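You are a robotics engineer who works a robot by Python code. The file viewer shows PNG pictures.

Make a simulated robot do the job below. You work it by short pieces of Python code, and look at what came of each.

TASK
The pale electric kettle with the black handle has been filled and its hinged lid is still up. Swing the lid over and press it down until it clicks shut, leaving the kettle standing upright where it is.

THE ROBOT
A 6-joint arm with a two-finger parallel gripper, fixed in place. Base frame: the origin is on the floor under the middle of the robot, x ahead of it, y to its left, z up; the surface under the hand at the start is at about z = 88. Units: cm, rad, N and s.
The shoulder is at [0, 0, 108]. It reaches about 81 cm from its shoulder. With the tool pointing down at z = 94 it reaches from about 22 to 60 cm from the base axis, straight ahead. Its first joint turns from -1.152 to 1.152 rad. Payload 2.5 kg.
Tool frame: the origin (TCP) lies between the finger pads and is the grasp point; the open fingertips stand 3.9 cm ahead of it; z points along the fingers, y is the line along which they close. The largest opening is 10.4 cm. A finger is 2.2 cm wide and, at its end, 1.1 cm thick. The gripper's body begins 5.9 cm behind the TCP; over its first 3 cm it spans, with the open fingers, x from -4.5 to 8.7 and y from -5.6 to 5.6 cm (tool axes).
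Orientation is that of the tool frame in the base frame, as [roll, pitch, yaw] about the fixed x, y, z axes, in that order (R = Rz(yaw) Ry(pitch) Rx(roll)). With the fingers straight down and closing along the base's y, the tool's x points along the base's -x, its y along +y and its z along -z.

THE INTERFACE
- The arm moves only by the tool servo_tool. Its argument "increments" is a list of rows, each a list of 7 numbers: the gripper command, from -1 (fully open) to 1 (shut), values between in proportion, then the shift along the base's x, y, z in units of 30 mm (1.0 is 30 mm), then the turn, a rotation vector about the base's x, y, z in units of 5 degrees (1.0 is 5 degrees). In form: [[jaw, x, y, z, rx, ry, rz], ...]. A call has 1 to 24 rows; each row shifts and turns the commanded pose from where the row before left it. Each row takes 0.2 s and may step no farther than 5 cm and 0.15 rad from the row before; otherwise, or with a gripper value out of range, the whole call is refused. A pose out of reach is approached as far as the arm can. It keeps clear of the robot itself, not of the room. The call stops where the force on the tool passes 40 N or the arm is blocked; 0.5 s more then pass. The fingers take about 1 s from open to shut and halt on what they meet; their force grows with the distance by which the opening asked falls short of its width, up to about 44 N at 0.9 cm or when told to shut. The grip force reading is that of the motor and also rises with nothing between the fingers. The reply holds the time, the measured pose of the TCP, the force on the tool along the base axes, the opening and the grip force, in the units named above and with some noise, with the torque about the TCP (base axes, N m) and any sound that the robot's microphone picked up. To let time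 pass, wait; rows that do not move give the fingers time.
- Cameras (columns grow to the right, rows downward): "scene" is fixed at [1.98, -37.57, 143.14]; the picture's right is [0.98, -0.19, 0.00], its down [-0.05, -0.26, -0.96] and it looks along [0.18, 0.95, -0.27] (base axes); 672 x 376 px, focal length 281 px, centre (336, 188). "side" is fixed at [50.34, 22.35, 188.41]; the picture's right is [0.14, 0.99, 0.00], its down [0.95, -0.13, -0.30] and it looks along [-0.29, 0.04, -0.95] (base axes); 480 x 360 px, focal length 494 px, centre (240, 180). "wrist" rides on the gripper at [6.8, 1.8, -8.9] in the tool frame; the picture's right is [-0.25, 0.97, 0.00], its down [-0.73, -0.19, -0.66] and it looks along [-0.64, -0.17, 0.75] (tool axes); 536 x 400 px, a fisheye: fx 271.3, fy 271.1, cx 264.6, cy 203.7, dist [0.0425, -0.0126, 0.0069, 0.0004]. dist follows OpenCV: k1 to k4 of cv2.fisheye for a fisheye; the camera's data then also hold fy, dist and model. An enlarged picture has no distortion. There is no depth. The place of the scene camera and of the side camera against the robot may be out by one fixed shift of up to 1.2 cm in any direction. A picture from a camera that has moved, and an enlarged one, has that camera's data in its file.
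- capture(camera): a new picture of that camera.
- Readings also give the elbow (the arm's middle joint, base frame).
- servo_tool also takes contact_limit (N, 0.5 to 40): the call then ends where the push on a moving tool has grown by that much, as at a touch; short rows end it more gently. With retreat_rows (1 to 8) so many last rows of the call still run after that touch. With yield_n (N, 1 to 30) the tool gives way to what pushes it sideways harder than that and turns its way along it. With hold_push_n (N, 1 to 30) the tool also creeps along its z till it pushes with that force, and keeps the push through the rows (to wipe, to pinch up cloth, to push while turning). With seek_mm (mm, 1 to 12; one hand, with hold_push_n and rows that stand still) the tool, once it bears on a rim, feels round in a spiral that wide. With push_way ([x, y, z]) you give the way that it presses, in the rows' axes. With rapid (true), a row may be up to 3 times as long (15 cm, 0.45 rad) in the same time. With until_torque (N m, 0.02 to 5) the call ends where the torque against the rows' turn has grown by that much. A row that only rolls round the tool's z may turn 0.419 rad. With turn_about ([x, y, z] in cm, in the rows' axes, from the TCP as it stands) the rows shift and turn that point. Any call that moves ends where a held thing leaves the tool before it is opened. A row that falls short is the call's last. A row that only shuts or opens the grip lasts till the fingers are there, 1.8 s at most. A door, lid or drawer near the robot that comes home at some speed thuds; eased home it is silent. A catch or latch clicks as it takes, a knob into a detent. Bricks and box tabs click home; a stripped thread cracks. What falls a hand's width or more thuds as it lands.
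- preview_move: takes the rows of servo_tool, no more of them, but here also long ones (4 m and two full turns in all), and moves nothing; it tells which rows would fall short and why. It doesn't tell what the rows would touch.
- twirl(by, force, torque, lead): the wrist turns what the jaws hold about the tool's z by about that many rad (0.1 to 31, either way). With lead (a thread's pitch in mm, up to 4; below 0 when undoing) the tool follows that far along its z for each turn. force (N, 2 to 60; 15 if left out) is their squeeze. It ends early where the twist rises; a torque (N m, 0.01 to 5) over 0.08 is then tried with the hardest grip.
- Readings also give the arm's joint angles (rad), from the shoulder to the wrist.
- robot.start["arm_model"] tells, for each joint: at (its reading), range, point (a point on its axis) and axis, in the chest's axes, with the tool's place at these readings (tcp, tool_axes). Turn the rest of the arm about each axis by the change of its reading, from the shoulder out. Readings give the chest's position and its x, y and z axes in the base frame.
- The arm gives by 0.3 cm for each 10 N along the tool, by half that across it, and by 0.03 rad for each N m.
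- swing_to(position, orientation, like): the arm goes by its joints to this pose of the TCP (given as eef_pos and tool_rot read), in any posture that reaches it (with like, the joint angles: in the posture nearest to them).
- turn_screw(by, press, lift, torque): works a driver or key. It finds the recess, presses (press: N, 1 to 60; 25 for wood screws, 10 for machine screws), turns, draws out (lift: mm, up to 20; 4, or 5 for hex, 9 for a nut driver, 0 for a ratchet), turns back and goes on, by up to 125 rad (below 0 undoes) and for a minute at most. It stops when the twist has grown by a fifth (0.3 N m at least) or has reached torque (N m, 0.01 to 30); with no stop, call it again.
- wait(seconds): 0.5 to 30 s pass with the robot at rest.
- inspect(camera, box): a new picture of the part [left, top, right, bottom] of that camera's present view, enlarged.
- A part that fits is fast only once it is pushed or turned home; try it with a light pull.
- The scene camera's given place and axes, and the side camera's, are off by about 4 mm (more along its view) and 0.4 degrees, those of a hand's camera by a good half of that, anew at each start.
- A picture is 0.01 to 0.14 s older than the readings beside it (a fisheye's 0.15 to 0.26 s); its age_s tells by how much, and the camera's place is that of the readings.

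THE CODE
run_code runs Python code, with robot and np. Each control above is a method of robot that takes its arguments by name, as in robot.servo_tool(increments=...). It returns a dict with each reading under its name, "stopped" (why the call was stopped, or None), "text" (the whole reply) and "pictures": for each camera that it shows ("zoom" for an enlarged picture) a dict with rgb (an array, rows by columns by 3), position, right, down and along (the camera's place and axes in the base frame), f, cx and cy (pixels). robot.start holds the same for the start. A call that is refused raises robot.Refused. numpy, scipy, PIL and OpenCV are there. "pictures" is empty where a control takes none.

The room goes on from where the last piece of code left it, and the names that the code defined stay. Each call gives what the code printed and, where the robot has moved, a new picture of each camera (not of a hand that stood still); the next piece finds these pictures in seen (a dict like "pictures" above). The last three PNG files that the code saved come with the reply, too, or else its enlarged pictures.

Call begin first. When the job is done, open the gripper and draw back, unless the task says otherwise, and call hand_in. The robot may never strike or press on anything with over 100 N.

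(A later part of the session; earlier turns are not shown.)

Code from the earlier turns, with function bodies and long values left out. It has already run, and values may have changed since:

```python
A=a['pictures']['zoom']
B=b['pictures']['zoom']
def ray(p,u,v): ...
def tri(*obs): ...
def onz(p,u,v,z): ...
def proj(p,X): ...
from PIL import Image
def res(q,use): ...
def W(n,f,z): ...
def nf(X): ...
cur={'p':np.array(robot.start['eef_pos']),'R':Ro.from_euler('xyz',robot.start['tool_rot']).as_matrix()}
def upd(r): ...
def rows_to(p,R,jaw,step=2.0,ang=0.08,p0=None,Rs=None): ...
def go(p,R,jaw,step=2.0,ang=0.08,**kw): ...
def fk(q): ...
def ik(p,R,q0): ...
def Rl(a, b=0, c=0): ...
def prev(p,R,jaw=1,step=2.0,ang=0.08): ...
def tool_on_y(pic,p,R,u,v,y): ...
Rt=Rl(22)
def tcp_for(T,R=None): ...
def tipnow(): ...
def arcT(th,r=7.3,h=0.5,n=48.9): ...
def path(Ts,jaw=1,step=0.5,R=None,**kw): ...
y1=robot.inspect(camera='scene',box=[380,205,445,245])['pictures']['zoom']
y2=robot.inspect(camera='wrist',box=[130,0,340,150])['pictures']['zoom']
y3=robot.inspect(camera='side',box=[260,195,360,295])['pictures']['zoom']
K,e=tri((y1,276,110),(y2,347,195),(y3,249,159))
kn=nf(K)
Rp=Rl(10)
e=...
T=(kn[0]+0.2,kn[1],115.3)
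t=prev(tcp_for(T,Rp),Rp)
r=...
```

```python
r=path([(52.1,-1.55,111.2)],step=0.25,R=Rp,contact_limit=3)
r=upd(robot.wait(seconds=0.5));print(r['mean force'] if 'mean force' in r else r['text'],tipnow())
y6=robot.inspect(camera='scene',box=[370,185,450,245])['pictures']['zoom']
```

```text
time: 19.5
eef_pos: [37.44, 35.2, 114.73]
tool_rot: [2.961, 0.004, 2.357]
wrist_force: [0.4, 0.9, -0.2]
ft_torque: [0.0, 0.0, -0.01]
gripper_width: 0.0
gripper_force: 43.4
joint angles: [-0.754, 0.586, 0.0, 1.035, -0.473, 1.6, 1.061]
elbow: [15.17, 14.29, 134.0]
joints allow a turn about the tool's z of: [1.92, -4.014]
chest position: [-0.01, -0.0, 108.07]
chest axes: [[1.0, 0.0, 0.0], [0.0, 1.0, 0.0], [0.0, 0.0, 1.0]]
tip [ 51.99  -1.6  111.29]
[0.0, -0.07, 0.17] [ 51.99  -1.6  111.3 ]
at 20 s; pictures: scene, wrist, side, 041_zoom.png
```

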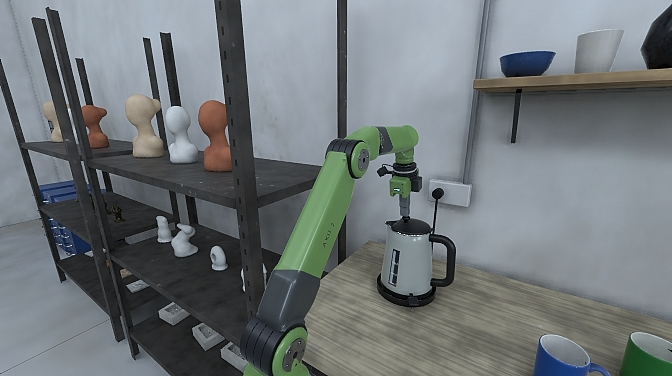

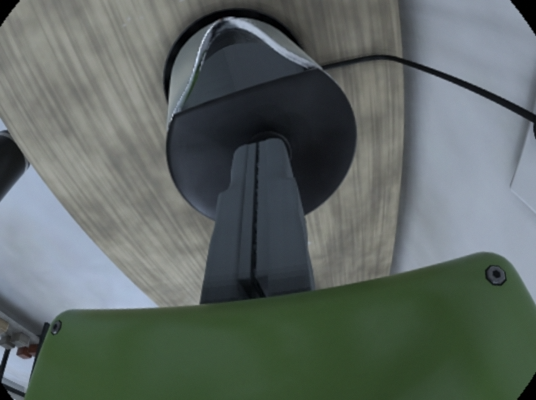

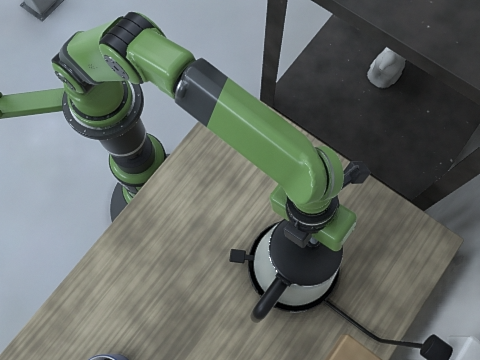

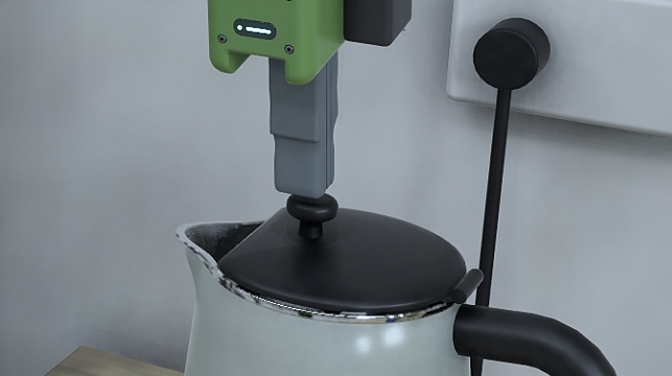

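```python
r=upd(robot.servo_tool(increments=[[1,*[float(x) for x in W(0.1,-0.2,0)/3],0,0,0]]))
for i in range(12):
    r=upd(robot.servo_tool(increments=[[1,0,0,-0.05,0,0,0],[1,0,0,0,0,0,0],[1,0,0,0,0,0,0],[1,0,0,0,0,0,0]]))
    f_=np.array(r.get('mean force',r['wrist_force']))
    print(i,tipnow(),f_,r['stopped'],[l for l in r['text'].split('\n') if 'heard' in l])
    if np.linalg.norm(f_)>14 or r['stopped']: break
y7=robot.inspect(camera='scene',box=[370,185,450,245])['pictures']['zoom']
```

```text
0 [ 52.02  -1.83 111.27] [-0.07 -0.07  0.14] None []
1 [ 51.99  -1.77 111.19] [-0.15  0.26 -0.13] None []
2 [ 52.11  -1.8  110.97] [-0.12 -0.34 -0.14] None []
3 [ 52.08  -1.58 110.96] [-0.38 -0.48  0.61] None []
4 [ 52.14  -1.75 110.97] [0.29 1.8  3.58] None []
5 [ 52.14  -1.76 110.96] [-0.23  0.53  6.26] None []
6 [ 52.14  -1.76 110.95] [-0.42 -0.16  9.34] None []
7 [ 52.16  -1.75 110.95] [-0.71 -0.12 12.95] None []
8 [ 52.15  -1.76 110.94] [ 0.11  2.51 14.74] None []
at 29 s; pictures: scene, wrist, side, 053_zoom.png
```

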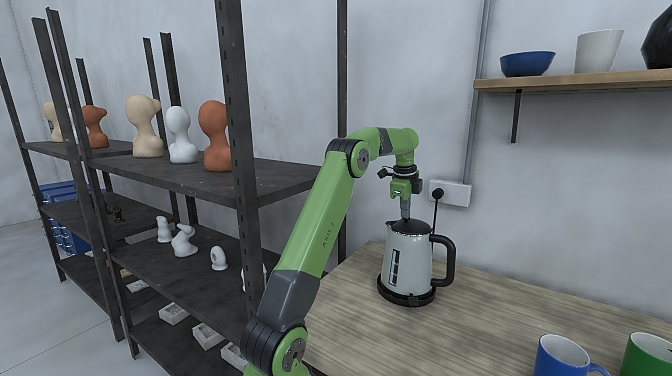

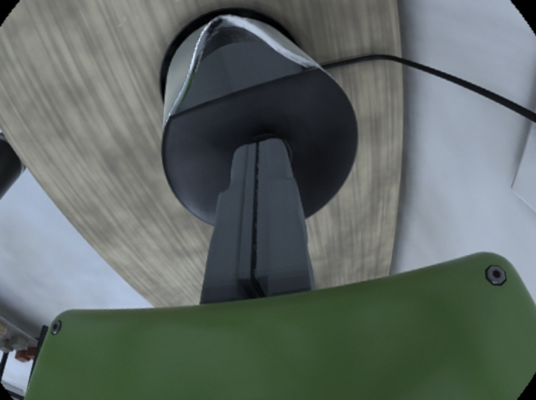

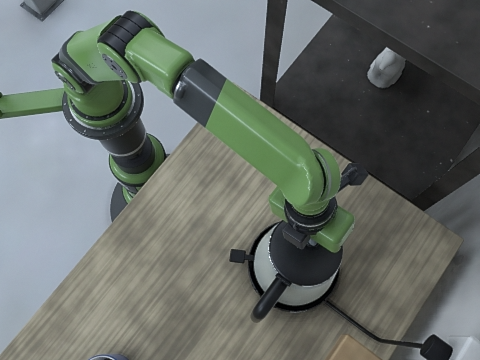

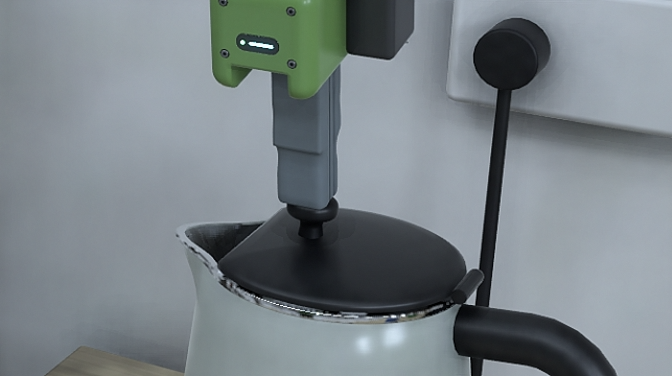

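```python
for i in range(4):
    r=upd(robot.servo_tool(increments=[[1,0,0,-0.05,0,0,0],[1,0,0,0,0,0,0],[1,0,0,0,0,0,0],[1,0,0,0,0,0,0]]))
    f_=np.array(r.get('mean force',r['wrist_force']))
    print(i,tipnow(),f_,r['stopped'],[l for l in r['text'].split('\n') if 'heard' in l])
    if np.linalg.norm(f_)>21 or r['stopped']: break
y8=robot.inspect(camera='scene',box=[380,205,445,245])['pictures']['zoom']
r=upd(robot.servo_tool(increments=[[1,0,0,0.12,0,0,0]]*5+[[1,0,0,0.35,0,0,0]]*4));print(r['text'],tipnow())
r=upd(robot.wait(seconds=1));print(r['text'])
y9=robot.inspect(camera='scene',box=[380,205,445,245])['pictures']['zoom']
Image.fromarray(np.vstack([y1['rgb'],y8['rgb'],y9['rgb']])).save('cmp.png')
```

```text
0 [ 52.16  -1.76 110.94] [-0.35 -0.5  16.48] None []
1 [ 52.17  -1.76 110.94] [-0.79 -0.33 19.97] None []
2 [ 52.15  -1.77 110.94] [-0.75  1.63 21.78] None []
time: 33.4
eef_pos: [37.44, 35.04, 119.15]
tool_rot: [2.962, 0.004, 2.358]
wrist_force: [-0.8, 0.7, 0.1]
ft_torque: [-0.02, 0.0, 0.02]
gripper_width: 0.0
gripper_force: 43.6
joint angles: [-0.75, 0.611, 0.0, 0.833, -0.578, 1.838, 0.953]
elbow: [15.5, 14.4, 133.59]
joints allow a turn about the tool's z of: [1.92, -3.84]
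chest position: [-0.01, -0.0, 108.07]
chest axes: [[1.0, 0.0, 0.0], [0.0, 1.0, 0.0], [0.0, 0.0, 1.0]] [ 51.88  -1.71 115.71]
time: 34.4
eef_pos: [37.46, 35.04, 119.11]
tool_rot: [2.962, 0.004, 2.358]
wrist_force: [-0.9, 0.1, -0.7]
mean force: [-0.25, -0.12, -0.06]
ft_torque: [0.01, -0.01, 0.01]
gripper_width: 0.0
gripper_force: 42.2
joint angles: [-0.75, 0.613, 0.0, 0.833, -0.576, 1.836, 0.955]
elbow: [15.5, 14.4, 133.59]
chest position: [-0.01, -0.0, 108.07]
chest axes: [[1.0, 0.0, 0.0], [0.0, 1.0, 0.0], [0.0, 0.0, 1.0]]
at 34 s; pictures: scene, wrist, side, cmp.png
```

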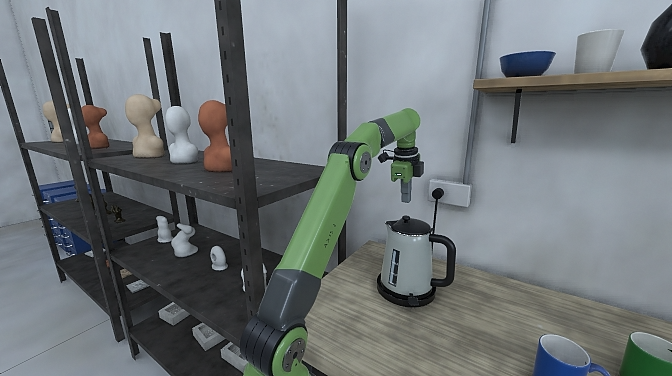

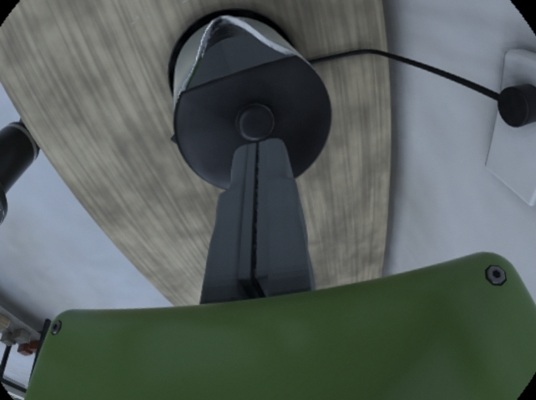

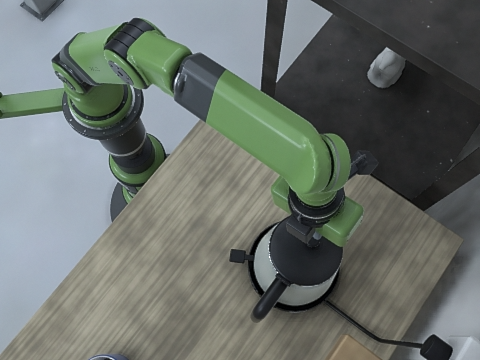

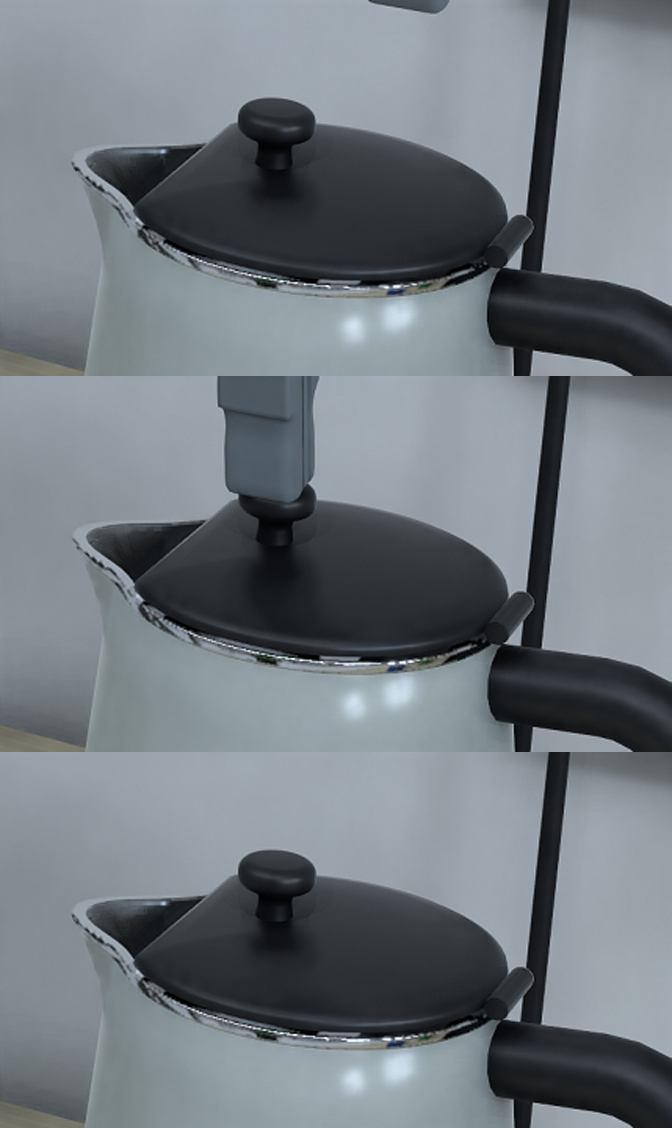

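```python
p=W(36,-3,128);R=Rl(15)
t=prev(p,R)
if 'fall short:' not in t:
    r=go(W(45,-2,123),R,1,step=1.2)
    r=go(p,R,-1,step=1.5)
    r=upd(robot.wait(seconds=2));print(r['text'])
    e1=robot.inspect(camera='scene',box=[360,175,480,315])['pictures']['zoom']
    e2=robot.inspect(camera='side',box=[215,190,365,335])['pictures']['zoom']
    Image.fromarray(np.vstack([np.hstack([A['rgb'][:,150:510],e1['rgb'][:,150:510]]),np.hstack([B['rgb'][:,50:410],e2['rgb'][:,50:410]])])).save('final.png')
```

```text
every row is in reach
time: 36.3
eef_pos: [33.3, 30.49, 122.83]
tool_rot: [2.886, -0.002, 2.358]
wrist_force: [0.2, 0.6, 0.2]
ft_torque: [-0.05, 0.02, 0.01]
gripper_width: 0.0
gripper_force: 42.7
joint angles: [-0.733, 0.325, 0.0, 1.176, -0.483, 1.658, 1.016]
elbow: [9.62, 8.85, 138.46]
joints allow a turn about the tool's z of: [1.92, -4.014]
chest position: [-0.01, -0.0, 108.07]
chest axes: [[1.0, 0.0, 0.0], [0.0, 1.0, 0.0], [0.0, 0.0, 1.0]]
time: 38.3
eef_pos: [27.7, 23.33, 128.21]
tool_rot: [2.88, -0.001, 2.36]
wrist_force: [-1.1, -0.6, -0.2]
ft_torque: [0.0, 0.01, -0.01]
gripper_width: 10.39
gripper_force: 0.0
joint angles: [-0.681, 0.061, 0.0, 1.328, -0.532, 1.801, 0.902]
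elbow: [3.66, 3.21, 140.98]
joints allow a turn about the tool's z of: [2.094, -3.84]
chest position: [-0.01, -0.0, 108.07]
chest axes: [[1.0, 0.0, 0.0], [0.0, 1.0, 0.0], [0.0, 0.0, 1.0]]
time: 40.3
eef_pos: [27.72, 23.37, 128.2]
tool_rot: [2.882, -0.001, 2.36]
wrist_force: [0.4, 0.2, -1.0]
mean force: [-0.16, 0.01, -0.04]
ft_torque: [0.01, -0.02, 0.0]
gripper_width: 10.39
gripper_force: 0.2
joint angles: [-0.682, 0.063, 0.0, 1.328, -0.534, 1.801, 0.904]
elbow: [3.66, 3.21, 140.98]
chest position: [-0.01, -0.0, 108.07]
chest axes: [[1.0, 0.0, 0.0], [0.0, 1.0, 0.0], [0.0, 0.0, 1.0]]
at 40 s; pictures: scene, wrist, side, final.png
```

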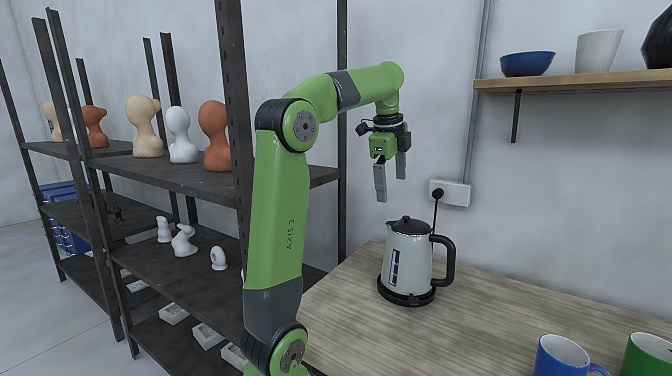

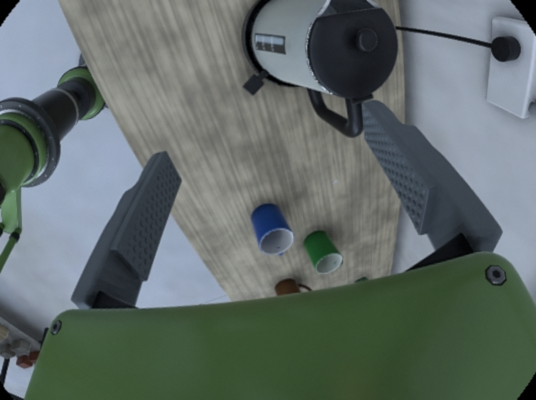

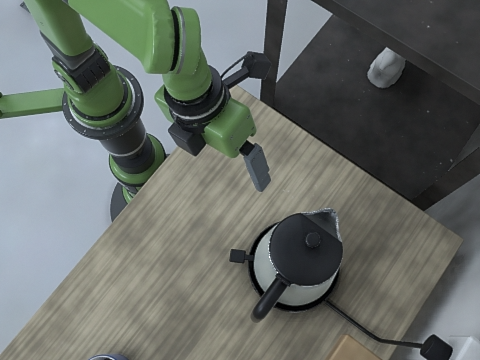

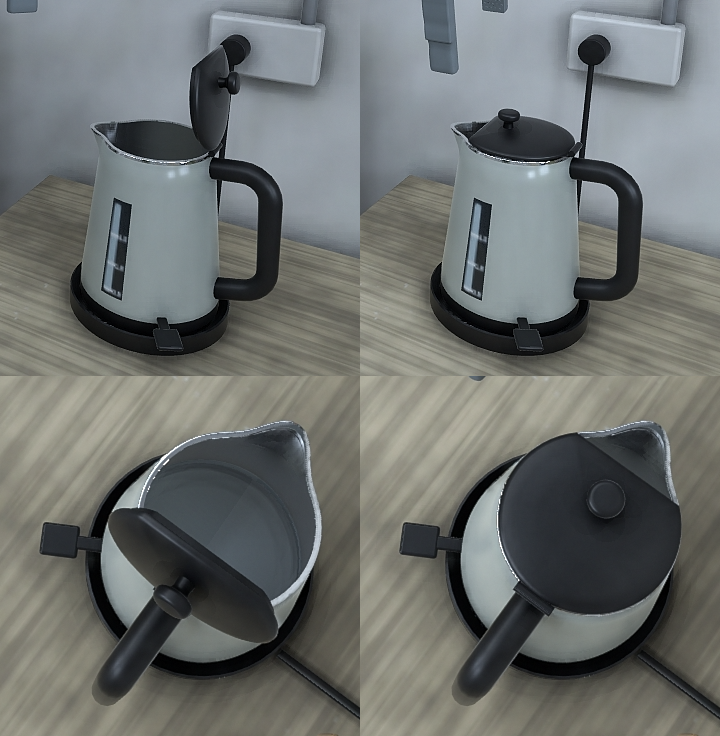

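Request:
hand_in()

```text
Handed in.
```

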